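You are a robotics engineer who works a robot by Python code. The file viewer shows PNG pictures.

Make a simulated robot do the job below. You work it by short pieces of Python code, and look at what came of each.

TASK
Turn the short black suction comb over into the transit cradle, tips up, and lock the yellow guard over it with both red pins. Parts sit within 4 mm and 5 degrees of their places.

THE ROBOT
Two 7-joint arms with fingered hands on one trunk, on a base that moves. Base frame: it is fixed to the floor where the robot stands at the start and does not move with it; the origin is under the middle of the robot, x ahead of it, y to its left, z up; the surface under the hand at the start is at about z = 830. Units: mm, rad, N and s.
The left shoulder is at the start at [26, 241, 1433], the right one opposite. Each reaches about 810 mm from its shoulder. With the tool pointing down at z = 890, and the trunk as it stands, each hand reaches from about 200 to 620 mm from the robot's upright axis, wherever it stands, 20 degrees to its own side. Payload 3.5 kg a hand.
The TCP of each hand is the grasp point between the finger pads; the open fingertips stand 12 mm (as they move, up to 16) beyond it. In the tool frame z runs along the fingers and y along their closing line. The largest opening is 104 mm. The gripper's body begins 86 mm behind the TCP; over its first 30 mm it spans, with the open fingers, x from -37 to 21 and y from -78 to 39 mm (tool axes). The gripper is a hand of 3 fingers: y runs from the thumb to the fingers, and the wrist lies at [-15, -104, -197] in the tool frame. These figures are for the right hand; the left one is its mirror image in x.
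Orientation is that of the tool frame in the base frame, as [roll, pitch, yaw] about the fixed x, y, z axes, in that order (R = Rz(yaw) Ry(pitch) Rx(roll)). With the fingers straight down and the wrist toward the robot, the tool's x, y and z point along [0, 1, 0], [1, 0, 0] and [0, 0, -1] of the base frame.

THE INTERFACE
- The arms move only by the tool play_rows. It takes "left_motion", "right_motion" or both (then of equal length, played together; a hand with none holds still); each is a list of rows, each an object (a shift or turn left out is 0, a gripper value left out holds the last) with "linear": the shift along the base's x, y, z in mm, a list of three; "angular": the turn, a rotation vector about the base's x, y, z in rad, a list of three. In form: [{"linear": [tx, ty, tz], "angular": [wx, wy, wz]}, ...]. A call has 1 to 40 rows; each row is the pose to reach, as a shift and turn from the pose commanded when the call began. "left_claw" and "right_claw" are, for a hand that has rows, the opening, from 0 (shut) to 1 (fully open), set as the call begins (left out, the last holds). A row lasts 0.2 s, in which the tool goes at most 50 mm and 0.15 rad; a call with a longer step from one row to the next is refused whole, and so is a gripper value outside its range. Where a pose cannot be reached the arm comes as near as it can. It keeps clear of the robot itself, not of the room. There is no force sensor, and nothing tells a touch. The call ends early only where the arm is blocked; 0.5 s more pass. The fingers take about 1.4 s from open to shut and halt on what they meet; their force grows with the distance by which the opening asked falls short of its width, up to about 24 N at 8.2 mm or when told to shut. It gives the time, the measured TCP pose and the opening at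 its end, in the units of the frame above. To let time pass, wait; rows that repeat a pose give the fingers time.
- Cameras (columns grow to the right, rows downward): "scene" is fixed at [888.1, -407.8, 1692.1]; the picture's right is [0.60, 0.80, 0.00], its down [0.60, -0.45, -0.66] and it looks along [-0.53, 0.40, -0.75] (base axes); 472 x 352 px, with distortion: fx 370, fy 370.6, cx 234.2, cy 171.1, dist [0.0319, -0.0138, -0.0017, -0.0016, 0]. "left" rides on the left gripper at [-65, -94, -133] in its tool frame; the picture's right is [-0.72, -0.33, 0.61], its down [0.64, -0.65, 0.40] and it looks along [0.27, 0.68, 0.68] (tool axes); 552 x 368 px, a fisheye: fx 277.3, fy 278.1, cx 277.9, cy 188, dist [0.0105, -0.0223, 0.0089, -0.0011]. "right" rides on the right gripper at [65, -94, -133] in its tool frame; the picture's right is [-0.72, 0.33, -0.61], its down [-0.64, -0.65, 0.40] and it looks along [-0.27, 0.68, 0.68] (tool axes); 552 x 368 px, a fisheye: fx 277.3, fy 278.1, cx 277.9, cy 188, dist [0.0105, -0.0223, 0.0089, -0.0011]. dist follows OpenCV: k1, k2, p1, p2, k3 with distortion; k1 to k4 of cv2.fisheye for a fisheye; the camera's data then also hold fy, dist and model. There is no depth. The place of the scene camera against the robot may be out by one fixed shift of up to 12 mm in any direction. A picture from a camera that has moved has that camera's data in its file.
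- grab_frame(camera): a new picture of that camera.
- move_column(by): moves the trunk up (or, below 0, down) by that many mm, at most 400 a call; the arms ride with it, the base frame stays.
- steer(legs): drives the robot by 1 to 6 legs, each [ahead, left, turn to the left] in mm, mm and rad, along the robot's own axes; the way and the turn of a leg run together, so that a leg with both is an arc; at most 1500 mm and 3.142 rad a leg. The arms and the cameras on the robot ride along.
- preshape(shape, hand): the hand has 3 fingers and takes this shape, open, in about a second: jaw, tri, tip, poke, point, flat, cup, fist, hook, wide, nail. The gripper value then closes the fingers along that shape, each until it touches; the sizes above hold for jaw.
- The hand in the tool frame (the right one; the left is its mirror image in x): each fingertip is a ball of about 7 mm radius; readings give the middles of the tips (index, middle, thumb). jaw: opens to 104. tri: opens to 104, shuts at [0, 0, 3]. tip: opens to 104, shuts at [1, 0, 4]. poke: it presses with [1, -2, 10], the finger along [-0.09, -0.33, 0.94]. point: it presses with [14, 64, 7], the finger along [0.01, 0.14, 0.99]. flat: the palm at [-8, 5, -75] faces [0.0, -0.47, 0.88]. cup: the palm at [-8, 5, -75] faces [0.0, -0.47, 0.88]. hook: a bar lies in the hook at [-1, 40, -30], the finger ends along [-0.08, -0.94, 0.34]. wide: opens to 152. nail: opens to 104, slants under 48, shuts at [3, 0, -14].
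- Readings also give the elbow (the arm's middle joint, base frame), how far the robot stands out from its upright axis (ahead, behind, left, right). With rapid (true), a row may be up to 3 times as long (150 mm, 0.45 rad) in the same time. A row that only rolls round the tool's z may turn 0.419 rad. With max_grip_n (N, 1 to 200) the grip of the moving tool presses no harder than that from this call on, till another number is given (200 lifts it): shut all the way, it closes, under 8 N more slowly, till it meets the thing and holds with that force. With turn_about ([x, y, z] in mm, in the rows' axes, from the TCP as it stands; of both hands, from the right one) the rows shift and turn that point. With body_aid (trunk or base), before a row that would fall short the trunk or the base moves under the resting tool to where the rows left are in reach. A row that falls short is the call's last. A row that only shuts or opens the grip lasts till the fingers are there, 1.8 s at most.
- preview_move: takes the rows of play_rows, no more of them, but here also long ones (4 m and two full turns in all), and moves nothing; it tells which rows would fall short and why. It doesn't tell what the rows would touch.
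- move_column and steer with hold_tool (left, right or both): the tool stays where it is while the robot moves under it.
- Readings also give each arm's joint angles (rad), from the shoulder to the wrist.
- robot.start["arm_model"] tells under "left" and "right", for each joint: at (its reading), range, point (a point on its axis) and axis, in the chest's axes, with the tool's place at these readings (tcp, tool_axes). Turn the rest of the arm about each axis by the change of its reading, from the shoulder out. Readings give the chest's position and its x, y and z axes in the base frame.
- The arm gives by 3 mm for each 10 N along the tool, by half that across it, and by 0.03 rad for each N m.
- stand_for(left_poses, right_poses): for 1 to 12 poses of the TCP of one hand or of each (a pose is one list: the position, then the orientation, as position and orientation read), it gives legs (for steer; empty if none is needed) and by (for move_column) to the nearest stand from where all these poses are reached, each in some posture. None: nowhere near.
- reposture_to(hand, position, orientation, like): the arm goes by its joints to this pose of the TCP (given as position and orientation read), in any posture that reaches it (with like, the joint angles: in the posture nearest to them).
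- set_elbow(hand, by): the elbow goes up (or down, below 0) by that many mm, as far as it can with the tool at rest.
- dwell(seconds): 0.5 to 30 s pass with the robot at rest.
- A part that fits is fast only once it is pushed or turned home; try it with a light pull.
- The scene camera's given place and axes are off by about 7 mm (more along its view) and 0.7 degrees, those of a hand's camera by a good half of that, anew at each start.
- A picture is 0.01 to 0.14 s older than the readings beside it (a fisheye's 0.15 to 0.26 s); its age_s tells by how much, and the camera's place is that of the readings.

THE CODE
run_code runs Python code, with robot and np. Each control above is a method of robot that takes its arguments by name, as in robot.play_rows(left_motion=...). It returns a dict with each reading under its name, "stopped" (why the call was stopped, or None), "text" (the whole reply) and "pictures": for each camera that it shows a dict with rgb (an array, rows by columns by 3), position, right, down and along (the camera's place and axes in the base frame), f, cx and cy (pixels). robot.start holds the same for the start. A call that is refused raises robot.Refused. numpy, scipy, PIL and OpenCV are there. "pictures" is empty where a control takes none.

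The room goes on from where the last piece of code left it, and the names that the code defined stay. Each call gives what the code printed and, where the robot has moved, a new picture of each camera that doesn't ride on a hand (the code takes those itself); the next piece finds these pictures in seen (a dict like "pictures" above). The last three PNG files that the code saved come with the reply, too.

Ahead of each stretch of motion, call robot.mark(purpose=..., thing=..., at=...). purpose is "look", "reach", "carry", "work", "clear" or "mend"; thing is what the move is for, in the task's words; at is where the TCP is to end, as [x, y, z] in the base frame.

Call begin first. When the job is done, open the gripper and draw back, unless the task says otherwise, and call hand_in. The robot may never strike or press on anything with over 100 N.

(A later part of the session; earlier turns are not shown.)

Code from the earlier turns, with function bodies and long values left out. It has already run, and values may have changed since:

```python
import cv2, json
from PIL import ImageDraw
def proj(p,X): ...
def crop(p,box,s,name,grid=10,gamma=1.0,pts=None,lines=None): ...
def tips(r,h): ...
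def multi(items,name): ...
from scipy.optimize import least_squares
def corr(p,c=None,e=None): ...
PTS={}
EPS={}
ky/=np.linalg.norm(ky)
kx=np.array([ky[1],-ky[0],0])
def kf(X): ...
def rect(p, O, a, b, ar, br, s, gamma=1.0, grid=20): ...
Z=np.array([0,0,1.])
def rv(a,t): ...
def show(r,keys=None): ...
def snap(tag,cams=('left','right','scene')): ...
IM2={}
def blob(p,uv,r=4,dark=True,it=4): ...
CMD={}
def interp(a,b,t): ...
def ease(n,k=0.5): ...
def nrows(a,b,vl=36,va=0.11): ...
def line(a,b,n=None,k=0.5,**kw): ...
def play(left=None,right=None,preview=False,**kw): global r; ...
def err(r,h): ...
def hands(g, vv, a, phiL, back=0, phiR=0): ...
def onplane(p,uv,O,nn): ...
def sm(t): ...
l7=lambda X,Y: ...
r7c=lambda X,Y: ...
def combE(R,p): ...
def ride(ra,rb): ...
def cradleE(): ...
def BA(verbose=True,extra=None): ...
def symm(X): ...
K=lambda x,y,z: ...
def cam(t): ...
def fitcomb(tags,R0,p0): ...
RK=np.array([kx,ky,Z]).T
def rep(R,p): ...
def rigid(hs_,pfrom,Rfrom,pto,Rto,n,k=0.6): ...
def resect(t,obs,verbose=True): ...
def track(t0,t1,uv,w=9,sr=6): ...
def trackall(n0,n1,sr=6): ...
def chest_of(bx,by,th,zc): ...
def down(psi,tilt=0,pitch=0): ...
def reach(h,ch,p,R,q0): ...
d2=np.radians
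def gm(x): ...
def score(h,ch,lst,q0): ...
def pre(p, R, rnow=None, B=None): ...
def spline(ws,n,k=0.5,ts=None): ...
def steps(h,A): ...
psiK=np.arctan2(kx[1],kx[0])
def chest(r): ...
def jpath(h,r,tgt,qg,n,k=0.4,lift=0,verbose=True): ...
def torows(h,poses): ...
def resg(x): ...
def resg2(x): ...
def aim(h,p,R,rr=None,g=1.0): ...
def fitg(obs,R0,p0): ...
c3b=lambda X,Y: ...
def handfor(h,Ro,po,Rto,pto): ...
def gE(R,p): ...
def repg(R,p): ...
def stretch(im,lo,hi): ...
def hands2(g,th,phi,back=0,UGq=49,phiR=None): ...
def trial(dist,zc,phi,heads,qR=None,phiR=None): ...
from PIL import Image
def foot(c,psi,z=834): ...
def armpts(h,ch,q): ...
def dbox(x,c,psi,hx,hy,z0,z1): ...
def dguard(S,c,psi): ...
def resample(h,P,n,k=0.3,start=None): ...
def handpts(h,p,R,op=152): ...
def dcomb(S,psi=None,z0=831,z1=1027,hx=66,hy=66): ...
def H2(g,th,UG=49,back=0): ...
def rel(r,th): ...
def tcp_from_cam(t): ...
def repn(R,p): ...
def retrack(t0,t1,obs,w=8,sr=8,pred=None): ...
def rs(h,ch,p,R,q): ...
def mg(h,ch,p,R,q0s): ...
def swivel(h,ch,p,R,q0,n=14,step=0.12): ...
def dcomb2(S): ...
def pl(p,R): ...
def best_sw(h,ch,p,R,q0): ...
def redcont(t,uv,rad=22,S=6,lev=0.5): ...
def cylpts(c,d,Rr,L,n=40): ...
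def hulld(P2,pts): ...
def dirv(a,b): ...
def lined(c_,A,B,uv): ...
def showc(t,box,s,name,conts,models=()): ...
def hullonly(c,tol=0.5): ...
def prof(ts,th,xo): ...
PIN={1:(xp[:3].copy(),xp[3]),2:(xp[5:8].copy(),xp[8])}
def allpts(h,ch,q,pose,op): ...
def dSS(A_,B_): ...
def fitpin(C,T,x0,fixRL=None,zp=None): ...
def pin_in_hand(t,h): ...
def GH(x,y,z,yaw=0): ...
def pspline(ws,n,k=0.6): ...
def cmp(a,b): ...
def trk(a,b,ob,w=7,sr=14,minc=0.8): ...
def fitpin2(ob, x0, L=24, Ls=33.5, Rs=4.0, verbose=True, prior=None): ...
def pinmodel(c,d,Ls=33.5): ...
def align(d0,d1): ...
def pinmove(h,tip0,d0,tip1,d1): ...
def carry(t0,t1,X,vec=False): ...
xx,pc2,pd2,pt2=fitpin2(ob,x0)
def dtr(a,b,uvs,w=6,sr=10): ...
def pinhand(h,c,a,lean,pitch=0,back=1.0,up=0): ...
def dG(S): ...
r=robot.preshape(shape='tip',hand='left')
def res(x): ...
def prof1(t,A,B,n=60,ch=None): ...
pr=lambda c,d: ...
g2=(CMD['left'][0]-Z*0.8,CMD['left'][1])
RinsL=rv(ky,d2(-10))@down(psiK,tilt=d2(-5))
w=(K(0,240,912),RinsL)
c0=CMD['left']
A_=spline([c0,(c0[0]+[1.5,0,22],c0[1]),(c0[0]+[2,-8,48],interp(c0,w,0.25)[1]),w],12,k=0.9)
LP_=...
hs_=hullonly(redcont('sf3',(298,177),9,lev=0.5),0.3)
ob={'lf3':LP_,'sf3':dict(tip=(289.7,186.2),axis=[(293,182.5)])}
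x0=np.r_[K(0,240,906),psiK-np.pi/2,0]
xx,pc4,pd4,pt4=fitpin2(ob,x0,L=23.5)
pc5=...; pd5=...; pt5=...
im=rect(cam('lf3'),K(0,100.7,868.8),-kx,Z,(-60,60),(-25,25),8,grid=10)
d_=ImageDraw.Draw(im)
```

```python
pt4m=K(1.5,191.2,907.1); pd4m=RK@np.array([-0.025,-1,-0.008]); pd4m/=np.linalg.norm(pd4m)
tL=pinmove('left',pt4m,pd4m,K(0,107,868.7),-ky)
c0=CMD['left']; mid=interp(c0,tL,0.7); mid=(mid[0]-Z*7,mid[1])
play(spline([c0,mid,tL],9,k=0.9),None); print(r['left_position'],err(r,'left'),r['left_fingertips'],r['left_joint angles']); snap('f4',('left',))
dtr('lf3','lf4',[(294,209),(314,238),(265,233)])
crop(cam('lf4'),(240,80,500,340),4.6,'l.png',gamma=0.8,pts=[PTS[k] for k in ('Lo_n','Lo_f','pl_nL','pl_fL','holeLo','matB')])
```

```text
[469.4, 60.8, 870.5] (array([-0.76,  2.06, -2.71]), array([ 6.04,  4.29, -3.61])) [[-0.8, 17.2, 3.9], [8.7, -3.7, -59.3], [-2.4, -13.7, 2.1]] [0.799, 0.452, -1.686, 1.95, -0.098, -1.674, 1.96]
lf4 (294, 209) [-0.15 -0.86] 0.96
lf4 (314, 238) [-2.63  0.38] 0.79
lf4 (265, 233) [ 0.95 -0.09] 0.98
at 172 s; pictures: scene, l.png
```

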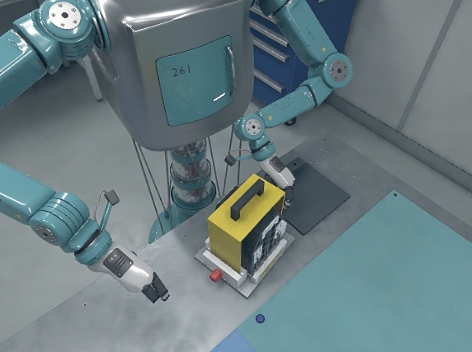

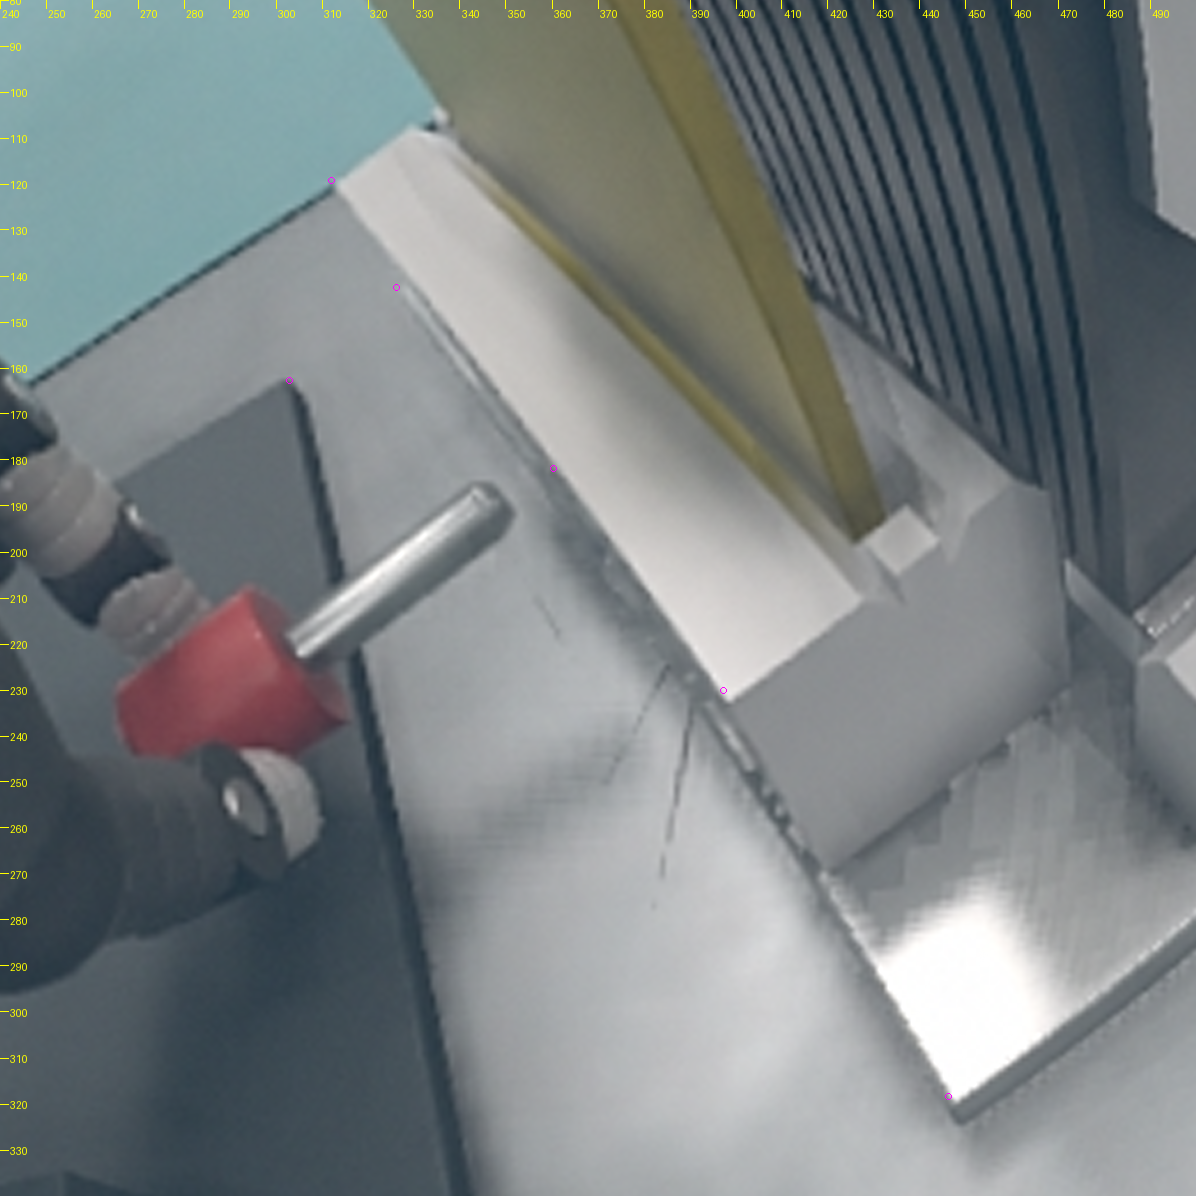

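```python
resect('lf4',{'Lo_f':(313,120.5),'Lo_n':(398.5,232.7),'pl_nL':(447.6,320.3),'pl_fL':(326.8,143),'matB':(302.3,163)})
crop(cam('lf4'),(255,175,365,275),10,'l.png',gamma=0.7,grid=5)
```

```text
lf4 eps [-0.39 -0.94  0.82 -0.77  0.83  0.97] res [-0.4 -0.4  0.3 -0.1 -0.4  0.1 -0.1  0.1  1.   0.5]
at 172 s; pictures: l.png
```

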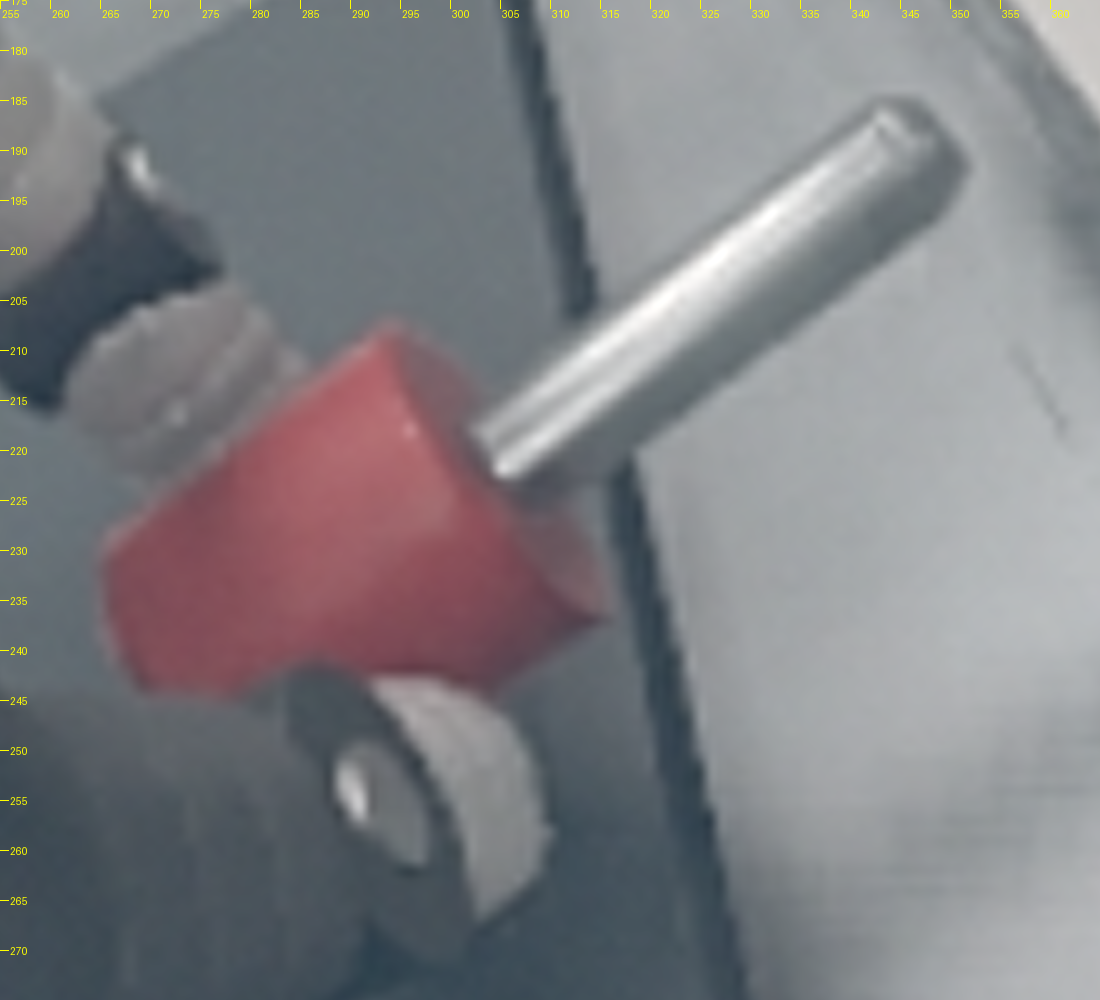

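```python
LP2=dict(head=[(294.2,206.7),(316.2,236.7),(280,217.2),(270,225),(265,229.8),(264.9,235),(267.3,241.8),(308,242),(299.5,210),(313.5,229.5)],w=1.0,
         shank=[(341,185.2),(322,200.2),(305,213.7),(349,197),(333,209.2),(320,218.8)],tip=(349.8,188.3))
t_old=carry('lf3','lf4',pt4m); d_old=carry('lf3','lf4',pd4m,True); c_old=t_old-44.5*d_old; print('old',kf(t_old).round(1),(d_old@RK).round(3))
zt=CMD['left'][1][:,2]
x0=np.r_[c_old,psiK-np.pi/2,0]
fitpin2({'lf4':LP2},x0,L=23.5,Ls=32.8,Rs=3.9)
xx,pc6,pd6,pt6=fitpin2({'lf4':LP2},x0,L=23.5,Ls=32.8,Rs=3.9,prior=lambda c,d:[(c-c_old)@zt/0.5,(d-d_old)@zt/0.012])
```

```text
old [  1.2 108.4 867.9] [ 0. -1. -0.]
head [  2.  152.6 867.8] tip [  4.2 107.7 867. ] dir [ 0.05 -1.   -0.02] Ls,Rs [33.21  4.07] rms 0.22
head [  1.6 152.4 868.1] tip [  3.  107.6 868.2] dir [ 0.03 -1.    0.  ] Ls,Rs [33.03  4.04] rms 0.24
at 172 s; pictures: none, as the robot has not moved
```

```python
robot.mark(purpose="work",thing="second red pin (into the left hole)",at=[float(x) for x in K(0,114,872).round()])
a1=pinmove('left',K(3.2,107.6,868.0),RK@np.array([0.033,-1,0])/np.hypot(1,.033),K(0,105,868.7),-ky); a2=(a1[0]-ky*12.5,a1[1])
play(line(CMD['left'],a1,2,k=0.3)+line(a1,a2,4,k=0.5),None); print(kf(np.array(r['left_position'])).round(1),err(r,'left')[0]@RK,err(r,'left')[1],r['left_fingertips']); snap('f5',('left',))
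dtr('lf4','lf5',[(294,209),(314,237),(266,233)])
crop(cam('lf5'),(240,100,480,340),4.6,'l.png',gamma=0.8,pts=[PTS[k] for k in ('Lo_n','Lo_f','pl_nL','pl_fL','holeLo','matB')])
```

```text
[ -3.2 142.5 871.1] [ 1.14  1.69 -2.81] [ 6.17  4.1  -0.62] [[-0.8, 17.2, 3.9], [8.7, -3.7, -59.3], [-2.4, -13.7, 2.1]]
lf5 (294, 209) [-1.19  1.11] 0.66
lf5 (314, 237) [ 3.39 -2.02] 0.3
lf5 (266, 233) [ 0.1  -0.07] 0.95
at 174 s; pictures: scene, l.png
```

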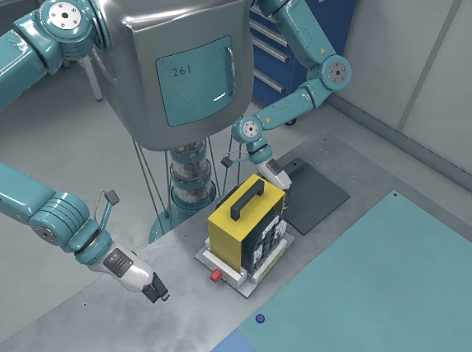

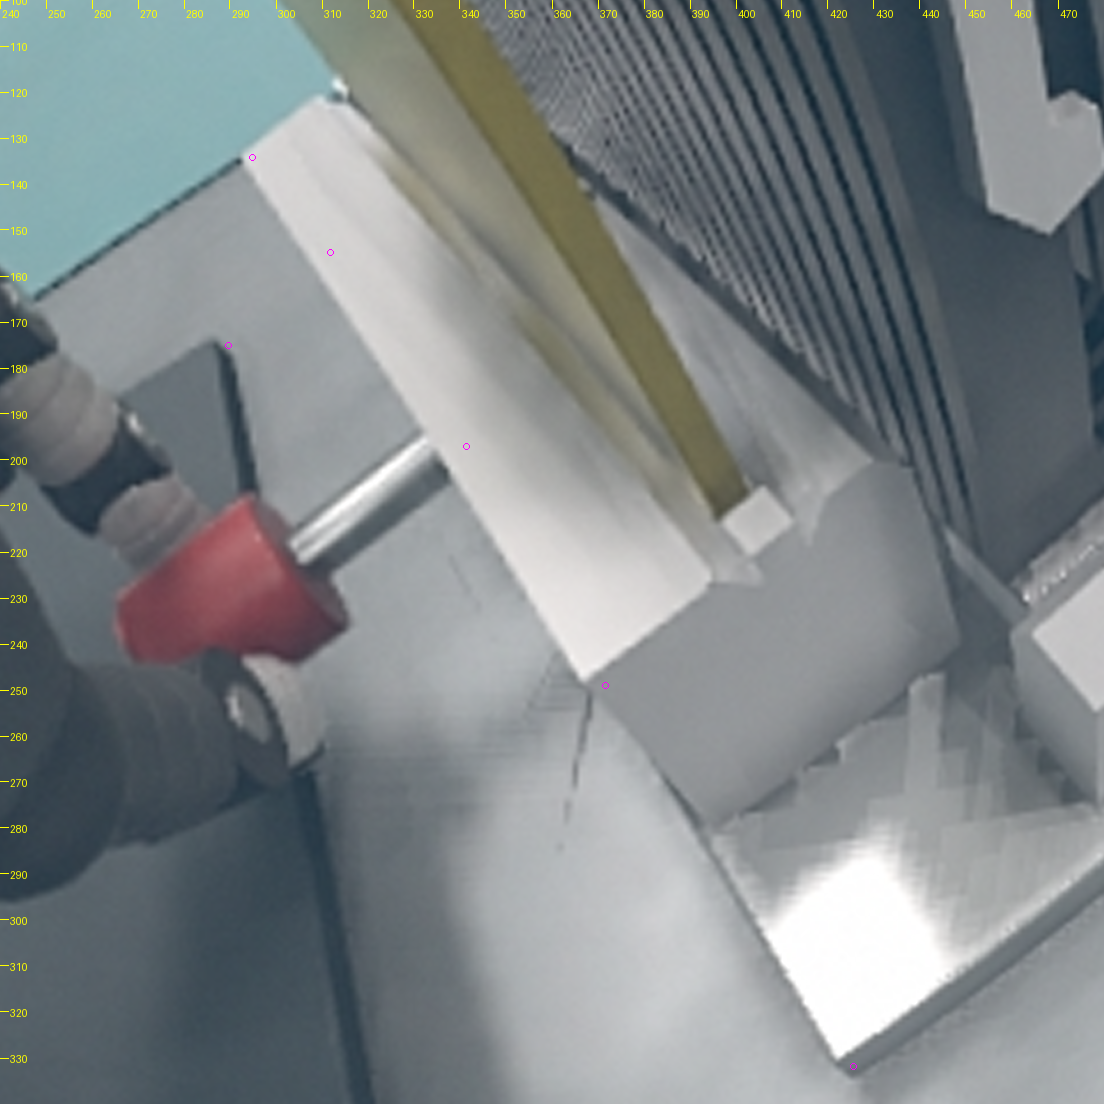

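```python
resect('lf5',{'Lo_f':(292.6,133.8),'Lo_n':(366.7,248.3),'pl_nL':(422,330.3),'matB':(287.3,173.7)})
print('head before push',kf(carry('lf4','lf5',pc6)).round(1))
c0=CMD['left']; a2=(c0[0]-ky*26,c0[1])
play(line(c0,a2,8,k=0.6),None); print(r['stopped'],kf(np.array(r['left_position'])).round(1),err(r,'left')[0]@RK,err(r,'left')[1],r['left_fingertips']); snap('f6',('left',))
dtr('lf4','lf6',[(266,233),(290,254)])
crop(cam('lf6'),(220,120,440,360),5,'l.png',gamma=0.8,pts=[PTS[k] for k in ('Lo_n','Lo_f','pl_nL','matB')])
```

```text
lf5 eps [ 1.44 -0.18 -0.93 -3.95  1.53  1.03] res [-0.3 -0.1  0.4 -0.4 -0.3  0.3  0.3  0.5]
head before push [ -0.2 137.1 868.5]
None [ -2.7 118.2 871.1] [ 1.61  3.31 -2.81] [10.06  5.01  1.38] [[-0.6, 17.2, 4.0], [8.7, -3.7, -59.3], [-0.8, -13.0, 2.2]]
lf6 (266, 233) [-0.3  -0.71] 0.71
lf6 (290, 254) [-0.09  0.13] 0.97
at 176 s; pictures: scene, l.png
```

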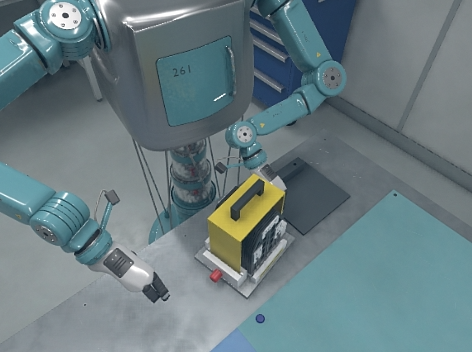

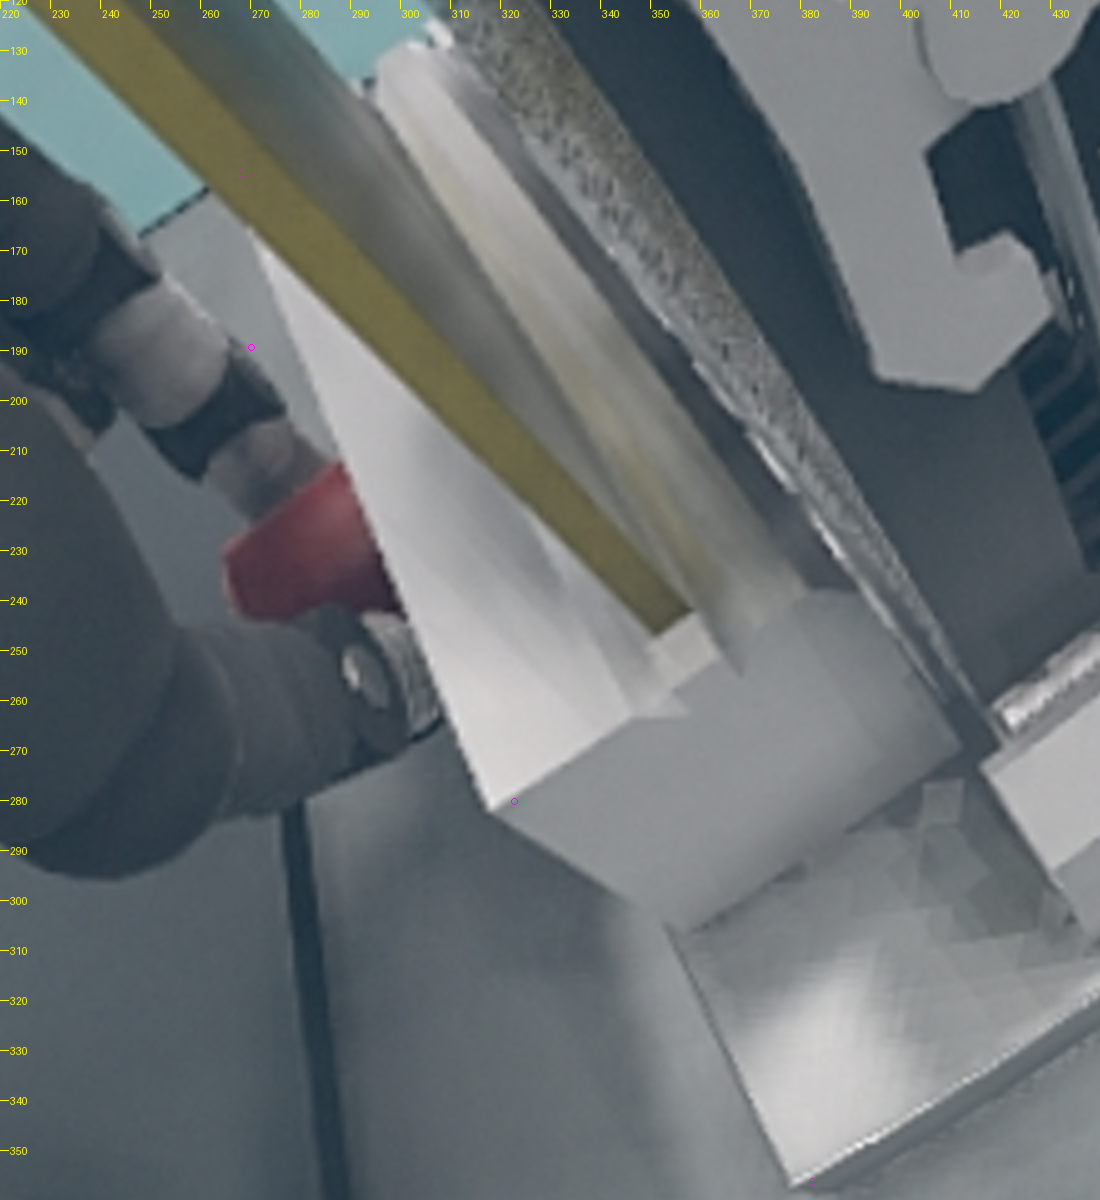

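```python
def resect2(t,obs,edges,verbose=True):
    p=IM2[t]
    def res(e):
        q=corr(p,e=e)
        out=[(proj(q,PTS[k])[0]-uv)/0.4 for k,uv in obs.items()]
        for A_,B_,uv in edges:
            P=proj(q,np.linspace(A_,B_,200)); i=int(np.clip(np.argmin(((P-uv)**2).sum(1)),0,198)); tt=P[i+1]-P[i]; tt/=np.linalg.norm(tt); w=np.array(uv)-P[i]
            out.append([(tt[0]*w[1]-tt[1]*w[0])/0.4])
        return np.r_[np.concatenate(out),e/[1.5,1.5,1.5,4,4,4]]
    s=least_squares(res,np.zeros(6),loss='soft_l1',f_scale=2); EPS[t]=s.x
    if verbose: print(t,'eps',s.x,'res',np.round(s.fun[:-6]*0.4,1))
resect2('lf6',{'Lo_n':(317.6,282.5),'pl_nL':(378,357.3)},[(PTS['Lo_n'],PTS['Lo_f'],(288.5,211.5)),(PTS['Lo_n'],PTS['Lo_f'],(274,176))])
print('head centre',kf(carry('lf4','lf6',pc6)).round(1),'(flush would be y = 112.45)')
resect2('re4',{'Ro_n':(228,298.3)},[(PTS['Ro_n'],PTS['Ro_f'],(262,226)),(PTS['Ro_n'],PTS['Ro_f'],(281,184))])
print('right head centre at the push',kf(carry('re2','re4',pc2)).round(1),'(flush would be y = -112.7; it also slid 0.5 back in the fingers)')
multi([(cam('lf4'),(255,200,320,265),9,dict(gamma=0.7,grid=5)),(cam('lf6'),(255,200,320,265),9,dict(gamma=0.7,grid=5))],'l.png')
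```

```text
lf6 eps [ 1.89 -1.18 -0.89 -0.61  0.74  0.69] res [ 0.2 -0.2 -0.1  0.2 -0.   0.1]
head centre [ -0.  112.5 869. ] (flush would be y = 112.45)
re4 eps [ 0.81 -0.95  0.53  1.33 -0.42 -0.99] res [ 0.2  0.   0.3 -0.1]
right head centre at the push [   0.4 -112.9  867. ] (flush would be y = -112.7; it also slid 0.5 back in the fingers)
at 176 s; pictures: l.png
```

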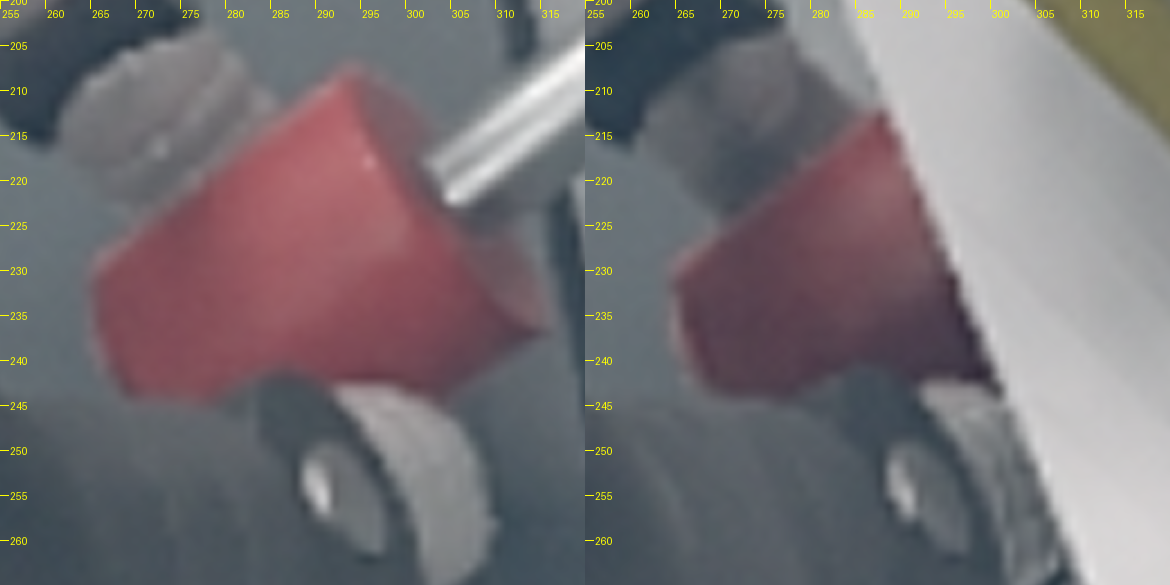

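```python
show(r)
print({h:(kf(CMD[h][0]).round(1)) for h in CMD})
print({k:np.round(kf(v),1) for k,v in PTS.items()})
print(list(IM2.keys())[-20:])
```

```text
stopped: None
  clock 175.7
  left_position [479.5, 22.3, 871.1]
  left_orientation [2.969, 0.083, 1.8]
  left_grip_width 17.6
  left_joint angles [0.819, 0.339, -1.676, 1.854, -0.07, -1.672, 1.932]
  left_elbow [346.4, 294.3, 1098.2]
  right_position [541.9, -345.9, 1000.1]
  right_orientation [3.052, -0.172, 1.844]
  right_grip_width 46.3
  right_joint angles [1.004, 1.299, -1.274, 1.876, 1.232, -0.579, 0.379]
  right_elbow [190.2, -533.0, 1253.8]
  robot x, y, heading [89.2, -2.8, -0.059]
  chest position [108.7, -5.8, 1313.5]
{'left': array([ -4.3, 114.9, 873.9]), 'right': array([ -35., -255., 1000.])}
{'matA': array([-91.6, 164.1, 836.6]), 'matB': array([ 94. , 130.4, 837. ]), 'matC': array([130.2, 326.1, 836.8]), 'H1': array([-61.8, 219.1, 874.7]), 'H2': array([-47.2, 297.7, 874.7]), 'screw1': array([-98.8, 210.8, 831.2]), 'screw2': array([-150.8,  -68.3,  831.3]), 'dot': array([ 134.7, -118.2,  834.2]), 'c1': array([-127.7, -217. , 1000.2]), 'c2': array([-121. , -266.4, 1000.3]), 'c3': array([ -99.7, -238.3, 1000.5]), 'c4': array([-149.1, -245.1, 1000.4]), 'cb1': array([-148.4, -183.6, 1000.9]), 'cb2': array([-156.1, -193.6, 1000.9]), 'cb3': array([-163.7, -203.8, 1000.9]), 'cb4': array([-171.4, -213.9, 1000.9]), 'cd1': array([-100.2, -300.1, 1000.8]), 'cd2': array([ -92.4, -289.9, 1000.9]), 'cd3': array([ -84.8, -279.6, 1000.8]), 'ce1': array([-124.8, -312.2,  990. ]), 'ce2': array([-158.6, -287. ,  990. ]), 'Lo_n': array([-53.9, 100.6, 889.8]), 'Lo_f': array([ 53.9, 100.7, 889.9]), 'Ro_n': array([ -54. , -100.7,  889.9]), 'Ro_f': array([  54. , -100.6,  889.8]), 'Ls_n': array([-51. ,  80.4, 889.9]), 'Ls_f':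 array([ 50.9,  80.4, 889.8]), 'Rs_n': array([-51.1, -80.3, 889.8]), 'Rs_f': array([ 51. , -80.4, 889.8]), 'pl_nR': array([ -84.5, -102.2,  846. ]), 'pl_nL': array([-84.5, 102.2, 846.1]), 'pl_fL': array([ 84.5, 102.2, 846.1]), 'wn_oR': array([-79.8, -65.3, 874.9]), 'wn_oL': array([-79.7,  65.3, 874.9]), 'wf_oL': array([ 80. ,  65.3, 874.9]), 'wf_oR': array([ 79.8, -65.2, 874.8]), 'ldn_L': array([-52.4,  37.7, 856.2]), 'ldn_R': array([-52.5, -37.7, 856.3]), 'ldf_L': array([ 52.3,  37.8, 856.3]), 'ldf_R': array([ 52.3, -37.8, 856.4]), 'holeLi': array([  0.2,  65.4, 868.9]), 'pin1tip': array([-32.3, 239. , 849.3]), 'pin2tip': array([ 21.9, 264.2, 850.3]), 'pin1c': array([  0.6, 268. , 850.7]), 'pin2c': array([ 58.7, 289.5, 850.5]), 'screw3': array([-202.6, -347.9,  831.3]), 'screw4': array([  28.2, -664.3,  834.5]), 'blueC': array([  10.2, -672.8,  836.6]), 'cf1': array([ -56.4, -222.1,  990.1]), 'cf2': array([ -89.7, -196.5,  990. ]), 'holeRi': array([ -0.1, -65.4, 868.9]), 'holeLo': array([ -0.1, 100.6, 868.9]), 'holeRo': array([  -0. , -100.6,  868.9]), 'Rib_n': array([-53.8, -65.4, 847.1]), 'Rib_f': array([ 53.9, -65.4, 847.1]), 'Lob_f': array([ 53.9, 100.7, 846.5]), 'Rob_f': array([  53.9, -100.7,  846.5])}
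['le5', 're5', 'se5', 'le6', 're6', 'se6', 'lf0', 'rf0', 'sf0', 'lf1', 'sf1', 'lf2', 'rf2', 'sf2', 'lf3', 'rf3', 'sf3', 'lf4', 'lf5', 'lf6']
at 176 s; pictures: none, as the robot has not moved
```

```python
snap('g0')
for c in 'lrs':
    p=IM2[c+'g0']; h,w=p['rgb'].shape[:2]
    crop(p,(0,0,w,h),2,f'g0{c}.png',grid=50,gamma=0.8)
print(err(r,'left')[0]@np.array([kx,ky,[0,0,1]]).T)
```

```text
[ 1.61  3.31 -2.81]
at 176 s; pictures: g0l.png, g0r.png, g0s.png
```

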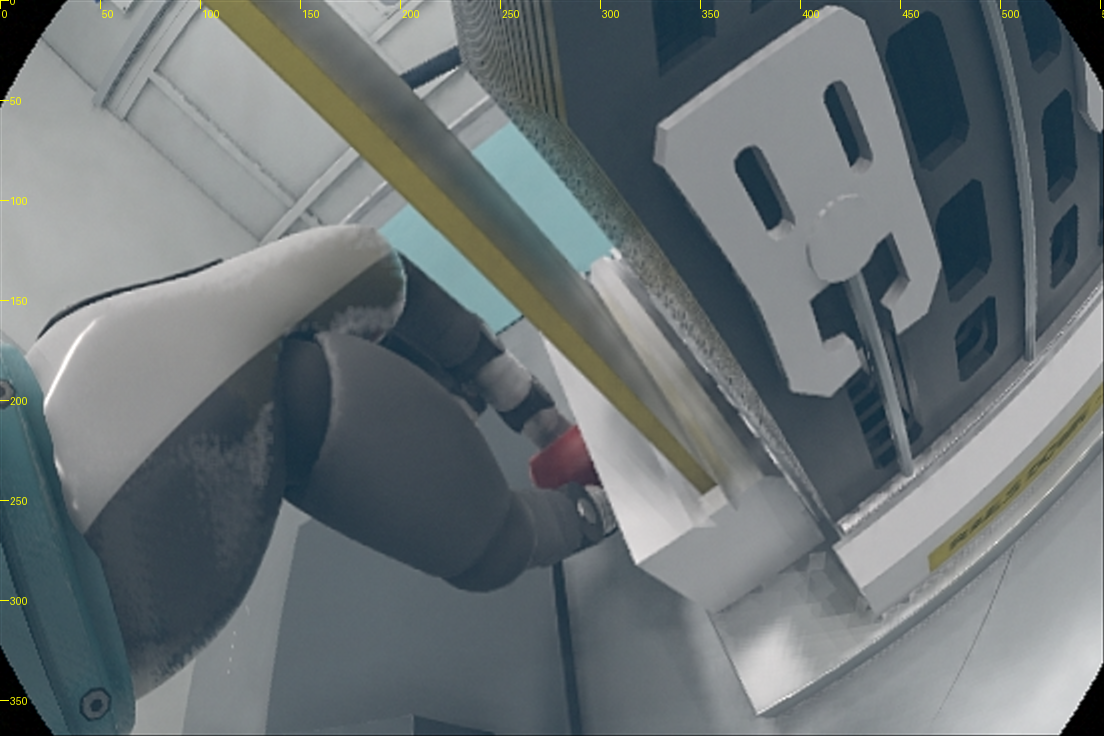

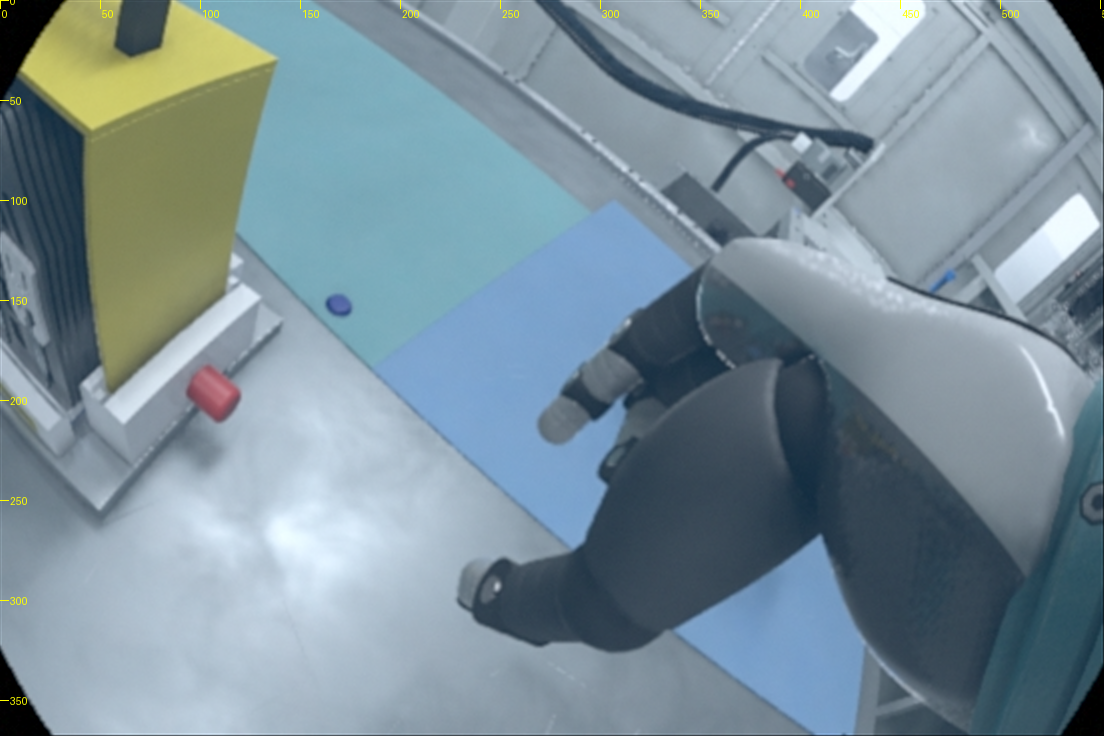

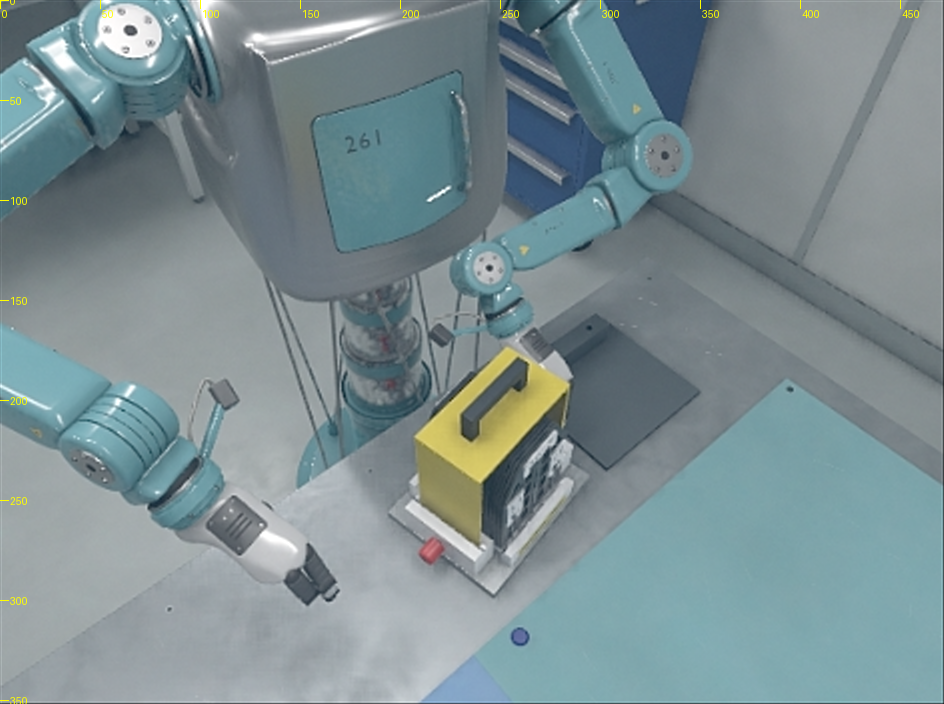

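```python
def redmask(t):
    a=IM2[t]['rgb'].astype(np.float32)
    return a[...,0]-0.5*(a[...,1]+a[...,2])
def headmeas(t,box=(255,200,310,255)):
    m=redmask(t); x0,y0,x1,y1=box
    s=cv2.resize(m[y0:y1,x0:x1],None,fx=8,fy=8,interpolation=cv2.INTER_CUBIC)
    k=s>25
    ys,xs=np.nonzero(k)
    return k.sum()/64,(xs.mean()+.5)/8-.5+x0,(ys.mean()+.5)/8-.5+y0,(xs.min()+.5)/8-.5+x0
print('before',headmeas('lg0'))
def kerr(h): return RK.T@err(r,h)[0]
p0,R0=CMD['left']
robot.mark(purpose='work',thing='left red pin',at=[float(v) for v in (p0-2.2*ky)])
play(left=[(p0-1.1*ky,R0),(p0-2.2*ky,R0)])
print(kf(r['left_position']),kerr('left'),err(r,'left')[1],r['left_grip_width'])
snap('g1',('left',))
print('after',headmeas('lg1'))
print(dtr('lg0','lg1',[(318,282),(355,305),(380,356),(357,245),(437,305)]))
crop(IM2['lg0'],(240,180,340,300),6,'a.png',gamma=0.8);crop(IM2['lg1'],(240,180,340,300),6,'b.png',gamma=0.8)
A=Image.open('a.png');B=Image.open('b.png');C=Image.new('RGB',(A.width*2,A.height));C.paste(A,(0,0));C.paste(B,(A.width,0));C.save('c.png')
import os; os.remove('a.png'); os.remove('b.png')
```

```text
before (np.float64(183.9375), np.float64(285.33779306829763), np.float64(222.6064602446483), np.float64(277.3125))
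[ -2.   116.54 869.8 ] [ 2.33  3.88 -4.11] [10.51  3.08  3.56] 17.4
after (np.float64(96.109375), np.float64(284.7491972849943), np.float64(222.48001341245327), np.float64(279.3125))
lg1 (318, 282) [-3.45  2.29] 0.98
lg1 (355, 305) [-2.42  2.38] 0.8
lg1 (380, 356) [-2.84  2.07] 0.98
lg1 (357, 245) [-3.03  2.09] 0.99
lg1 (437, 305) [-5.05 -1.14] 0.78
None
at 176 s; pictures: scene, c.png
```

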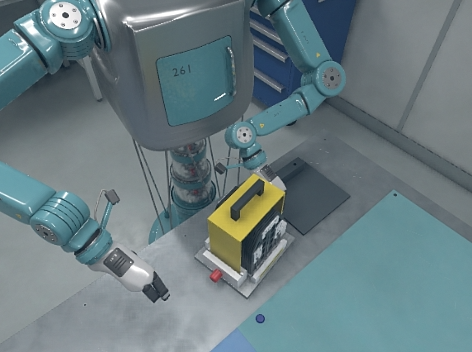

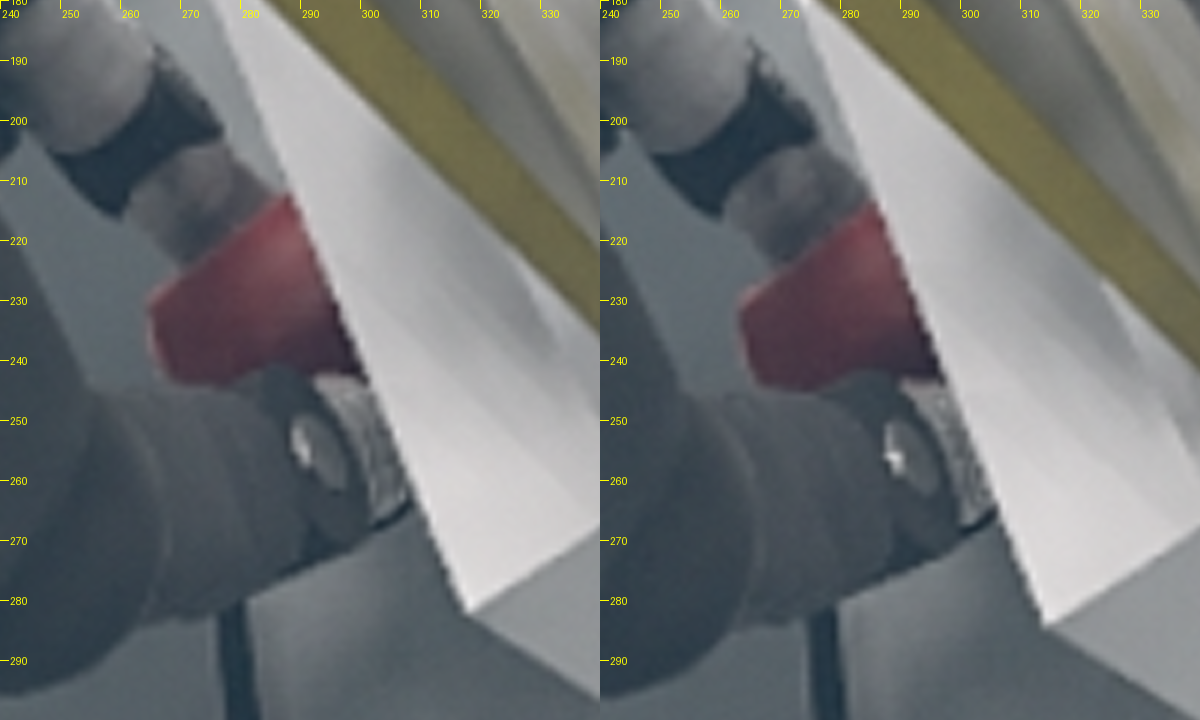

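```python
def rayhit(p,uv,n,d):
    # intersect pixel ray with plane n.X=d (K frame) via least squares
    f=lambda x: np.r_[proj(p,K(*x))[0]-uv,(np.dot(n,x)-d)*10]
    return least_squares(f,[-30,90,870.]).x
for t in ['lf3','lf4','lf5','lf6']: print(t,EPS.get(t))
p=cam('lf6') if EPS.get('lf6') is not None else cam('lg0')
names=['Lo_n','Ls_n','pl_nL','wn_oL','Lo_f']
for n in names: print(n,proj(cam('lg0'),PTS[n])[0].round(1))
crop(cam('lg0'),(250,150,470,368),5,'c.png',gamma=0.8,pts=np.array([PTS[n] for n in names]))
```

```text
lf3 [ 0.48 -1.94 -1.34 -3.28  3.67 -1.21]
lf4 [-0.39 -0.94  0.82 -0.77  0.83  0.97]
lf5 [ 1.44 -0.18 -0.93 -3.95  1.53  1.03]
lf6 [ 1.89 -1.18 -0.89 -0.61  0.74  0.69]
Lo_n [322.9 280.4]
Ls_n [360.6 247.5]
pl_nL [382.5 356.3]
wn_oL [435.5 291.5]
Lo_f [268.6 154.7]
at 176 s; pictures: c.png
```

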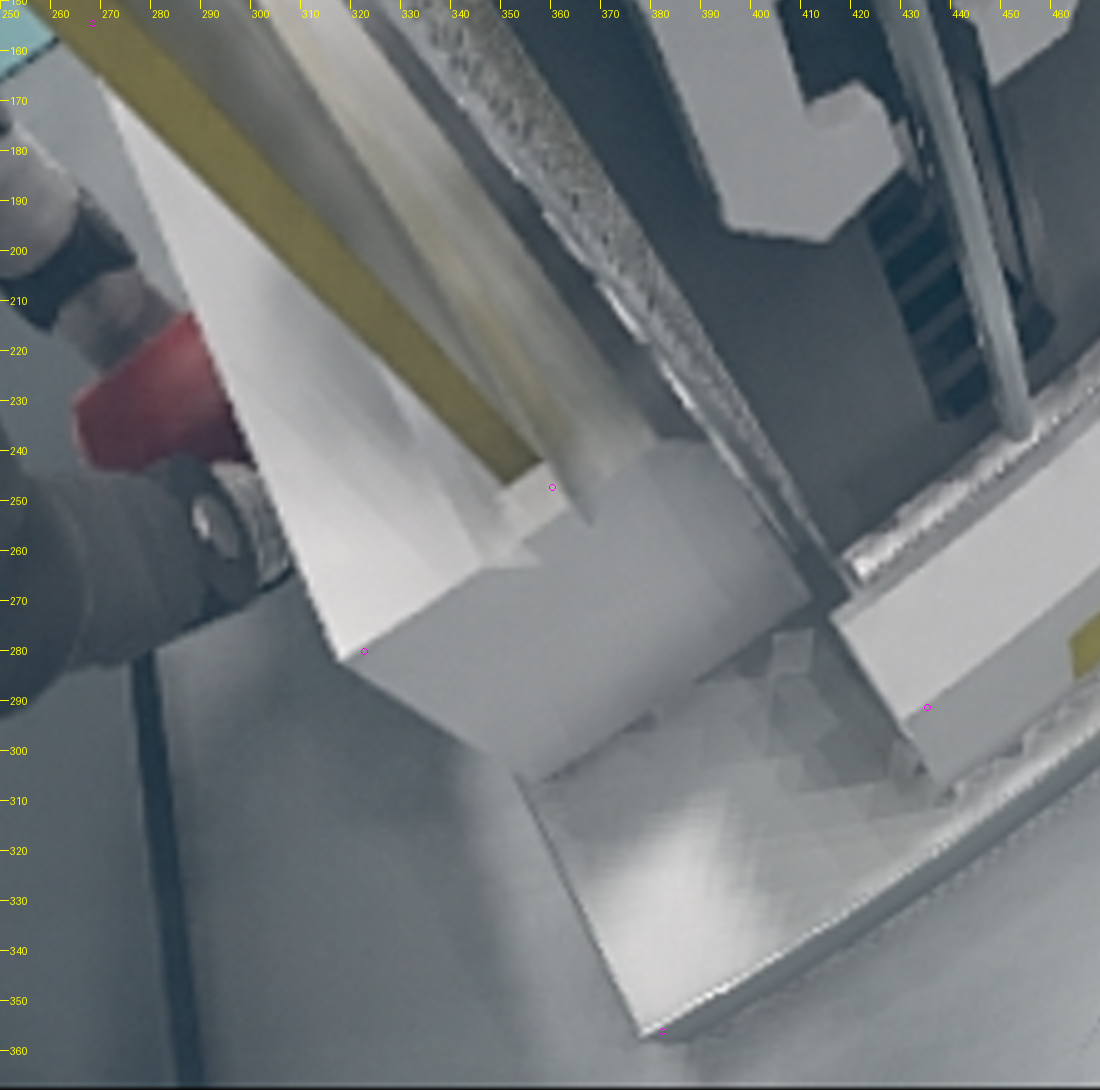

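```python
obs0={'Lo_n':(317.8,282.2),'pl_nL':(378.3,357.0),'wn_oL':(430.2,293.8)}
def trk(t0,t1,obs,w=6,sr=10):
    o={}
    for k,uv in obs.items():
        q,s=track(t0,t1,uv,w=w,sr=sr)
        if q is not None: o[k]=q
    return o
def edgepts(t,A,B,n=6,half=4):
    # find strongest edge near the projection of AB
    g=IM2[t]['rgb'].astype(np.float32).mean(2); out=[]
    P=proj(cam(t),np.linspace(A,B,n)); 
    d=P[-1]-P[0]; d/=np.linalg.norm(d); nn=np.array([-d[1],d[0]])
    s=np.linspace(-half,half,81)
    for q in P:
        v=np.mean([cv2.remap(g,(q[0]+s*nn[0]+k*d[0]).astype(np.float32)[None],(q[1]+s*nn[1]+k*d[1]).astype(np.float32)[None],cv2.INTER_CUBIC)[0] for k in (-2,-1,0,1,2)],0)
        gr=np.abs(np.convolve(np.gradient(v),np.ones(9)/9,'same')); gr[:5]=0; gr[-5:]=0
        i=np.argmax(gr); w=gr[max(i-10,0):i+11]**2; out.append(q+nn*np.sum(s[max(i-10,0):i+11]*w)/w.sum())
    return out
def headfit(t,side=1):
    a=IM2[t]['rgb'].astype(np.float32); c=(a[...,0]-a[...,1])/(a[...,0]+a[...,1]+1)
    out=[]
    for ang in np.radians([-60,-45,-30,-15,0,15,30]):
        # rim point on the rear face
        P=np.array([K(11*np.sin(ang)*0.9,side*y,868.7+11*np.cos(ang)*0.9) for y in np.linspace(115,135,201)])
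        q=proj(cam(t),P).astype(np.float32); v=cv2.remap(c,q[None,:,0],q[None,:,1],cv2.INTER_CUBIC)[0]
        hi=np.median(v[:40]); lo=np.median(v[-20:]); i=np.nonzero(v>(hi+lo)/2)[0]
        out.append(115+0.1*i.max() if len(i) else np.nan)
    return np.round(out,1)
def doL(t,obs):
    resect(t,obs,False)
    for it in range(2):
        E=[(K(-54,100.7,889.8),K(54,100.7,889.8),uv) for uv in edgepts(t,K(-40,100.7,889.8),K(25,100.7,889.8),5)]
        E+=[(K(-84.5,102.2,846),K(-84.5,-102.2,846),uv) for uv in edgepts(t,K(-84.5,90,846),K(-84.5,10,846),4,2.5)]
        resect2(t,obs,E,it==1)
    print(t,headfit(t))
doL('lg0',obs0); obs1=trk('lg0','lg1',obs0); print(obs1); doL('lg1',obs1)
```

```text
lg0 eps [ 1.83 -1.12 -0.75 -0.68  1.67  2.19] res [ 0.1 -0.  -0.1  0.4 -0.1 -0.2 -0.2 -0.1 -0.1  0.2  0.1  0.3 -0.1 -0.4  0.1]
lg0 [132.4 121.1 123.9 124.5 124.3 124.  124.5]
{'Lo_n': (np.float64(314.36469666957856), np.float64(284.51359350681304)), 'pl_nL': (np.float64(375.4556350886822), np.float64(359.0586713477969)), 'wn_oL': (np.float64(427.1293425157666), np.float64(296.1450067937374))}
lg1 eps [ 1.39 -1.18  0.06  0.32 -1.02  1.05] res [ 0.3 -0.4 -0.1  0.2 -0.1  0.1 -0.1 -0.1 -0.2 -0.1  2.   0.2  0.  -0.3  0.1]
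lg1 [132.5 120.8 123.7 124.  124.1 123.9 124.2]
at 176 s; pictures: none, as the robot has not moved
```

```python
p0,R0=CMD['left']; print(kf(p0))
tg=p0+8*ky+np.array([0,0,-0.0])
robot.mark(purpose='work',thing='left red pin',at=[float(v) for v in tg])
play(left=line((p0,R0),(tg,R0),4))
print(kf(CMD['left'][0]),kf(r['left_position']),kerr('left'),err(r,'left')[1],r['left_grip_width'])
snap('g2',('left',))
obs2=trk('lg0','lg2',obs0,sr=18); print(obs2); doL('lg2',obs2)
def side(ts,box,s,name,gamma=0.8):
    ims=[]
    for t in ts:
        crop(IM2[t],box,s,'/tmp/_a.png',gamma=gamma); ims.append(Image.open('/tmp/_a.png').copy())
    C=Image.new('RGB',(sum(i.width for i in ims),ims[0].height)); x=0
    for i in ims: C.paste(i,(x,0)); x+=i.width
    C.save(name)
side(['lg1','lg2'],(240,180,340,300),6,'c.png')
```

```text
[ -4.33 112.65 873.91]
[ -4.33 120.65 873.91] [ -3.07 120.42 869.9 ] [ 1.26 -0.23 -4.01] [ 4.52  6.79 -0.9 ] 17.6
{'Lo_n': (np.float64(320.1280806541443), np.float64(280.05778778791426)), 'pl_nL': (np.float64(380.2222988933325), np.float64(355.63938492536545)), 'wn_oL': (np.float64(432.5574923276901), np.float64(291.3857225954533))}
lg2 eps [ 1.87 -0.71 -1.42 -0.53  0.67 -0.1 ] res [ 0.2  0.  -0.   0.2  0.  -0.2  0.   0.   0.   0.   0.1  0.4 -0.  -0.2 -0.1]
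lg2 [133.3 122.5 124.9 125.3 125.2 124.9 125.3]
at 178 s; pictures: scene, _a.png, c.png
```

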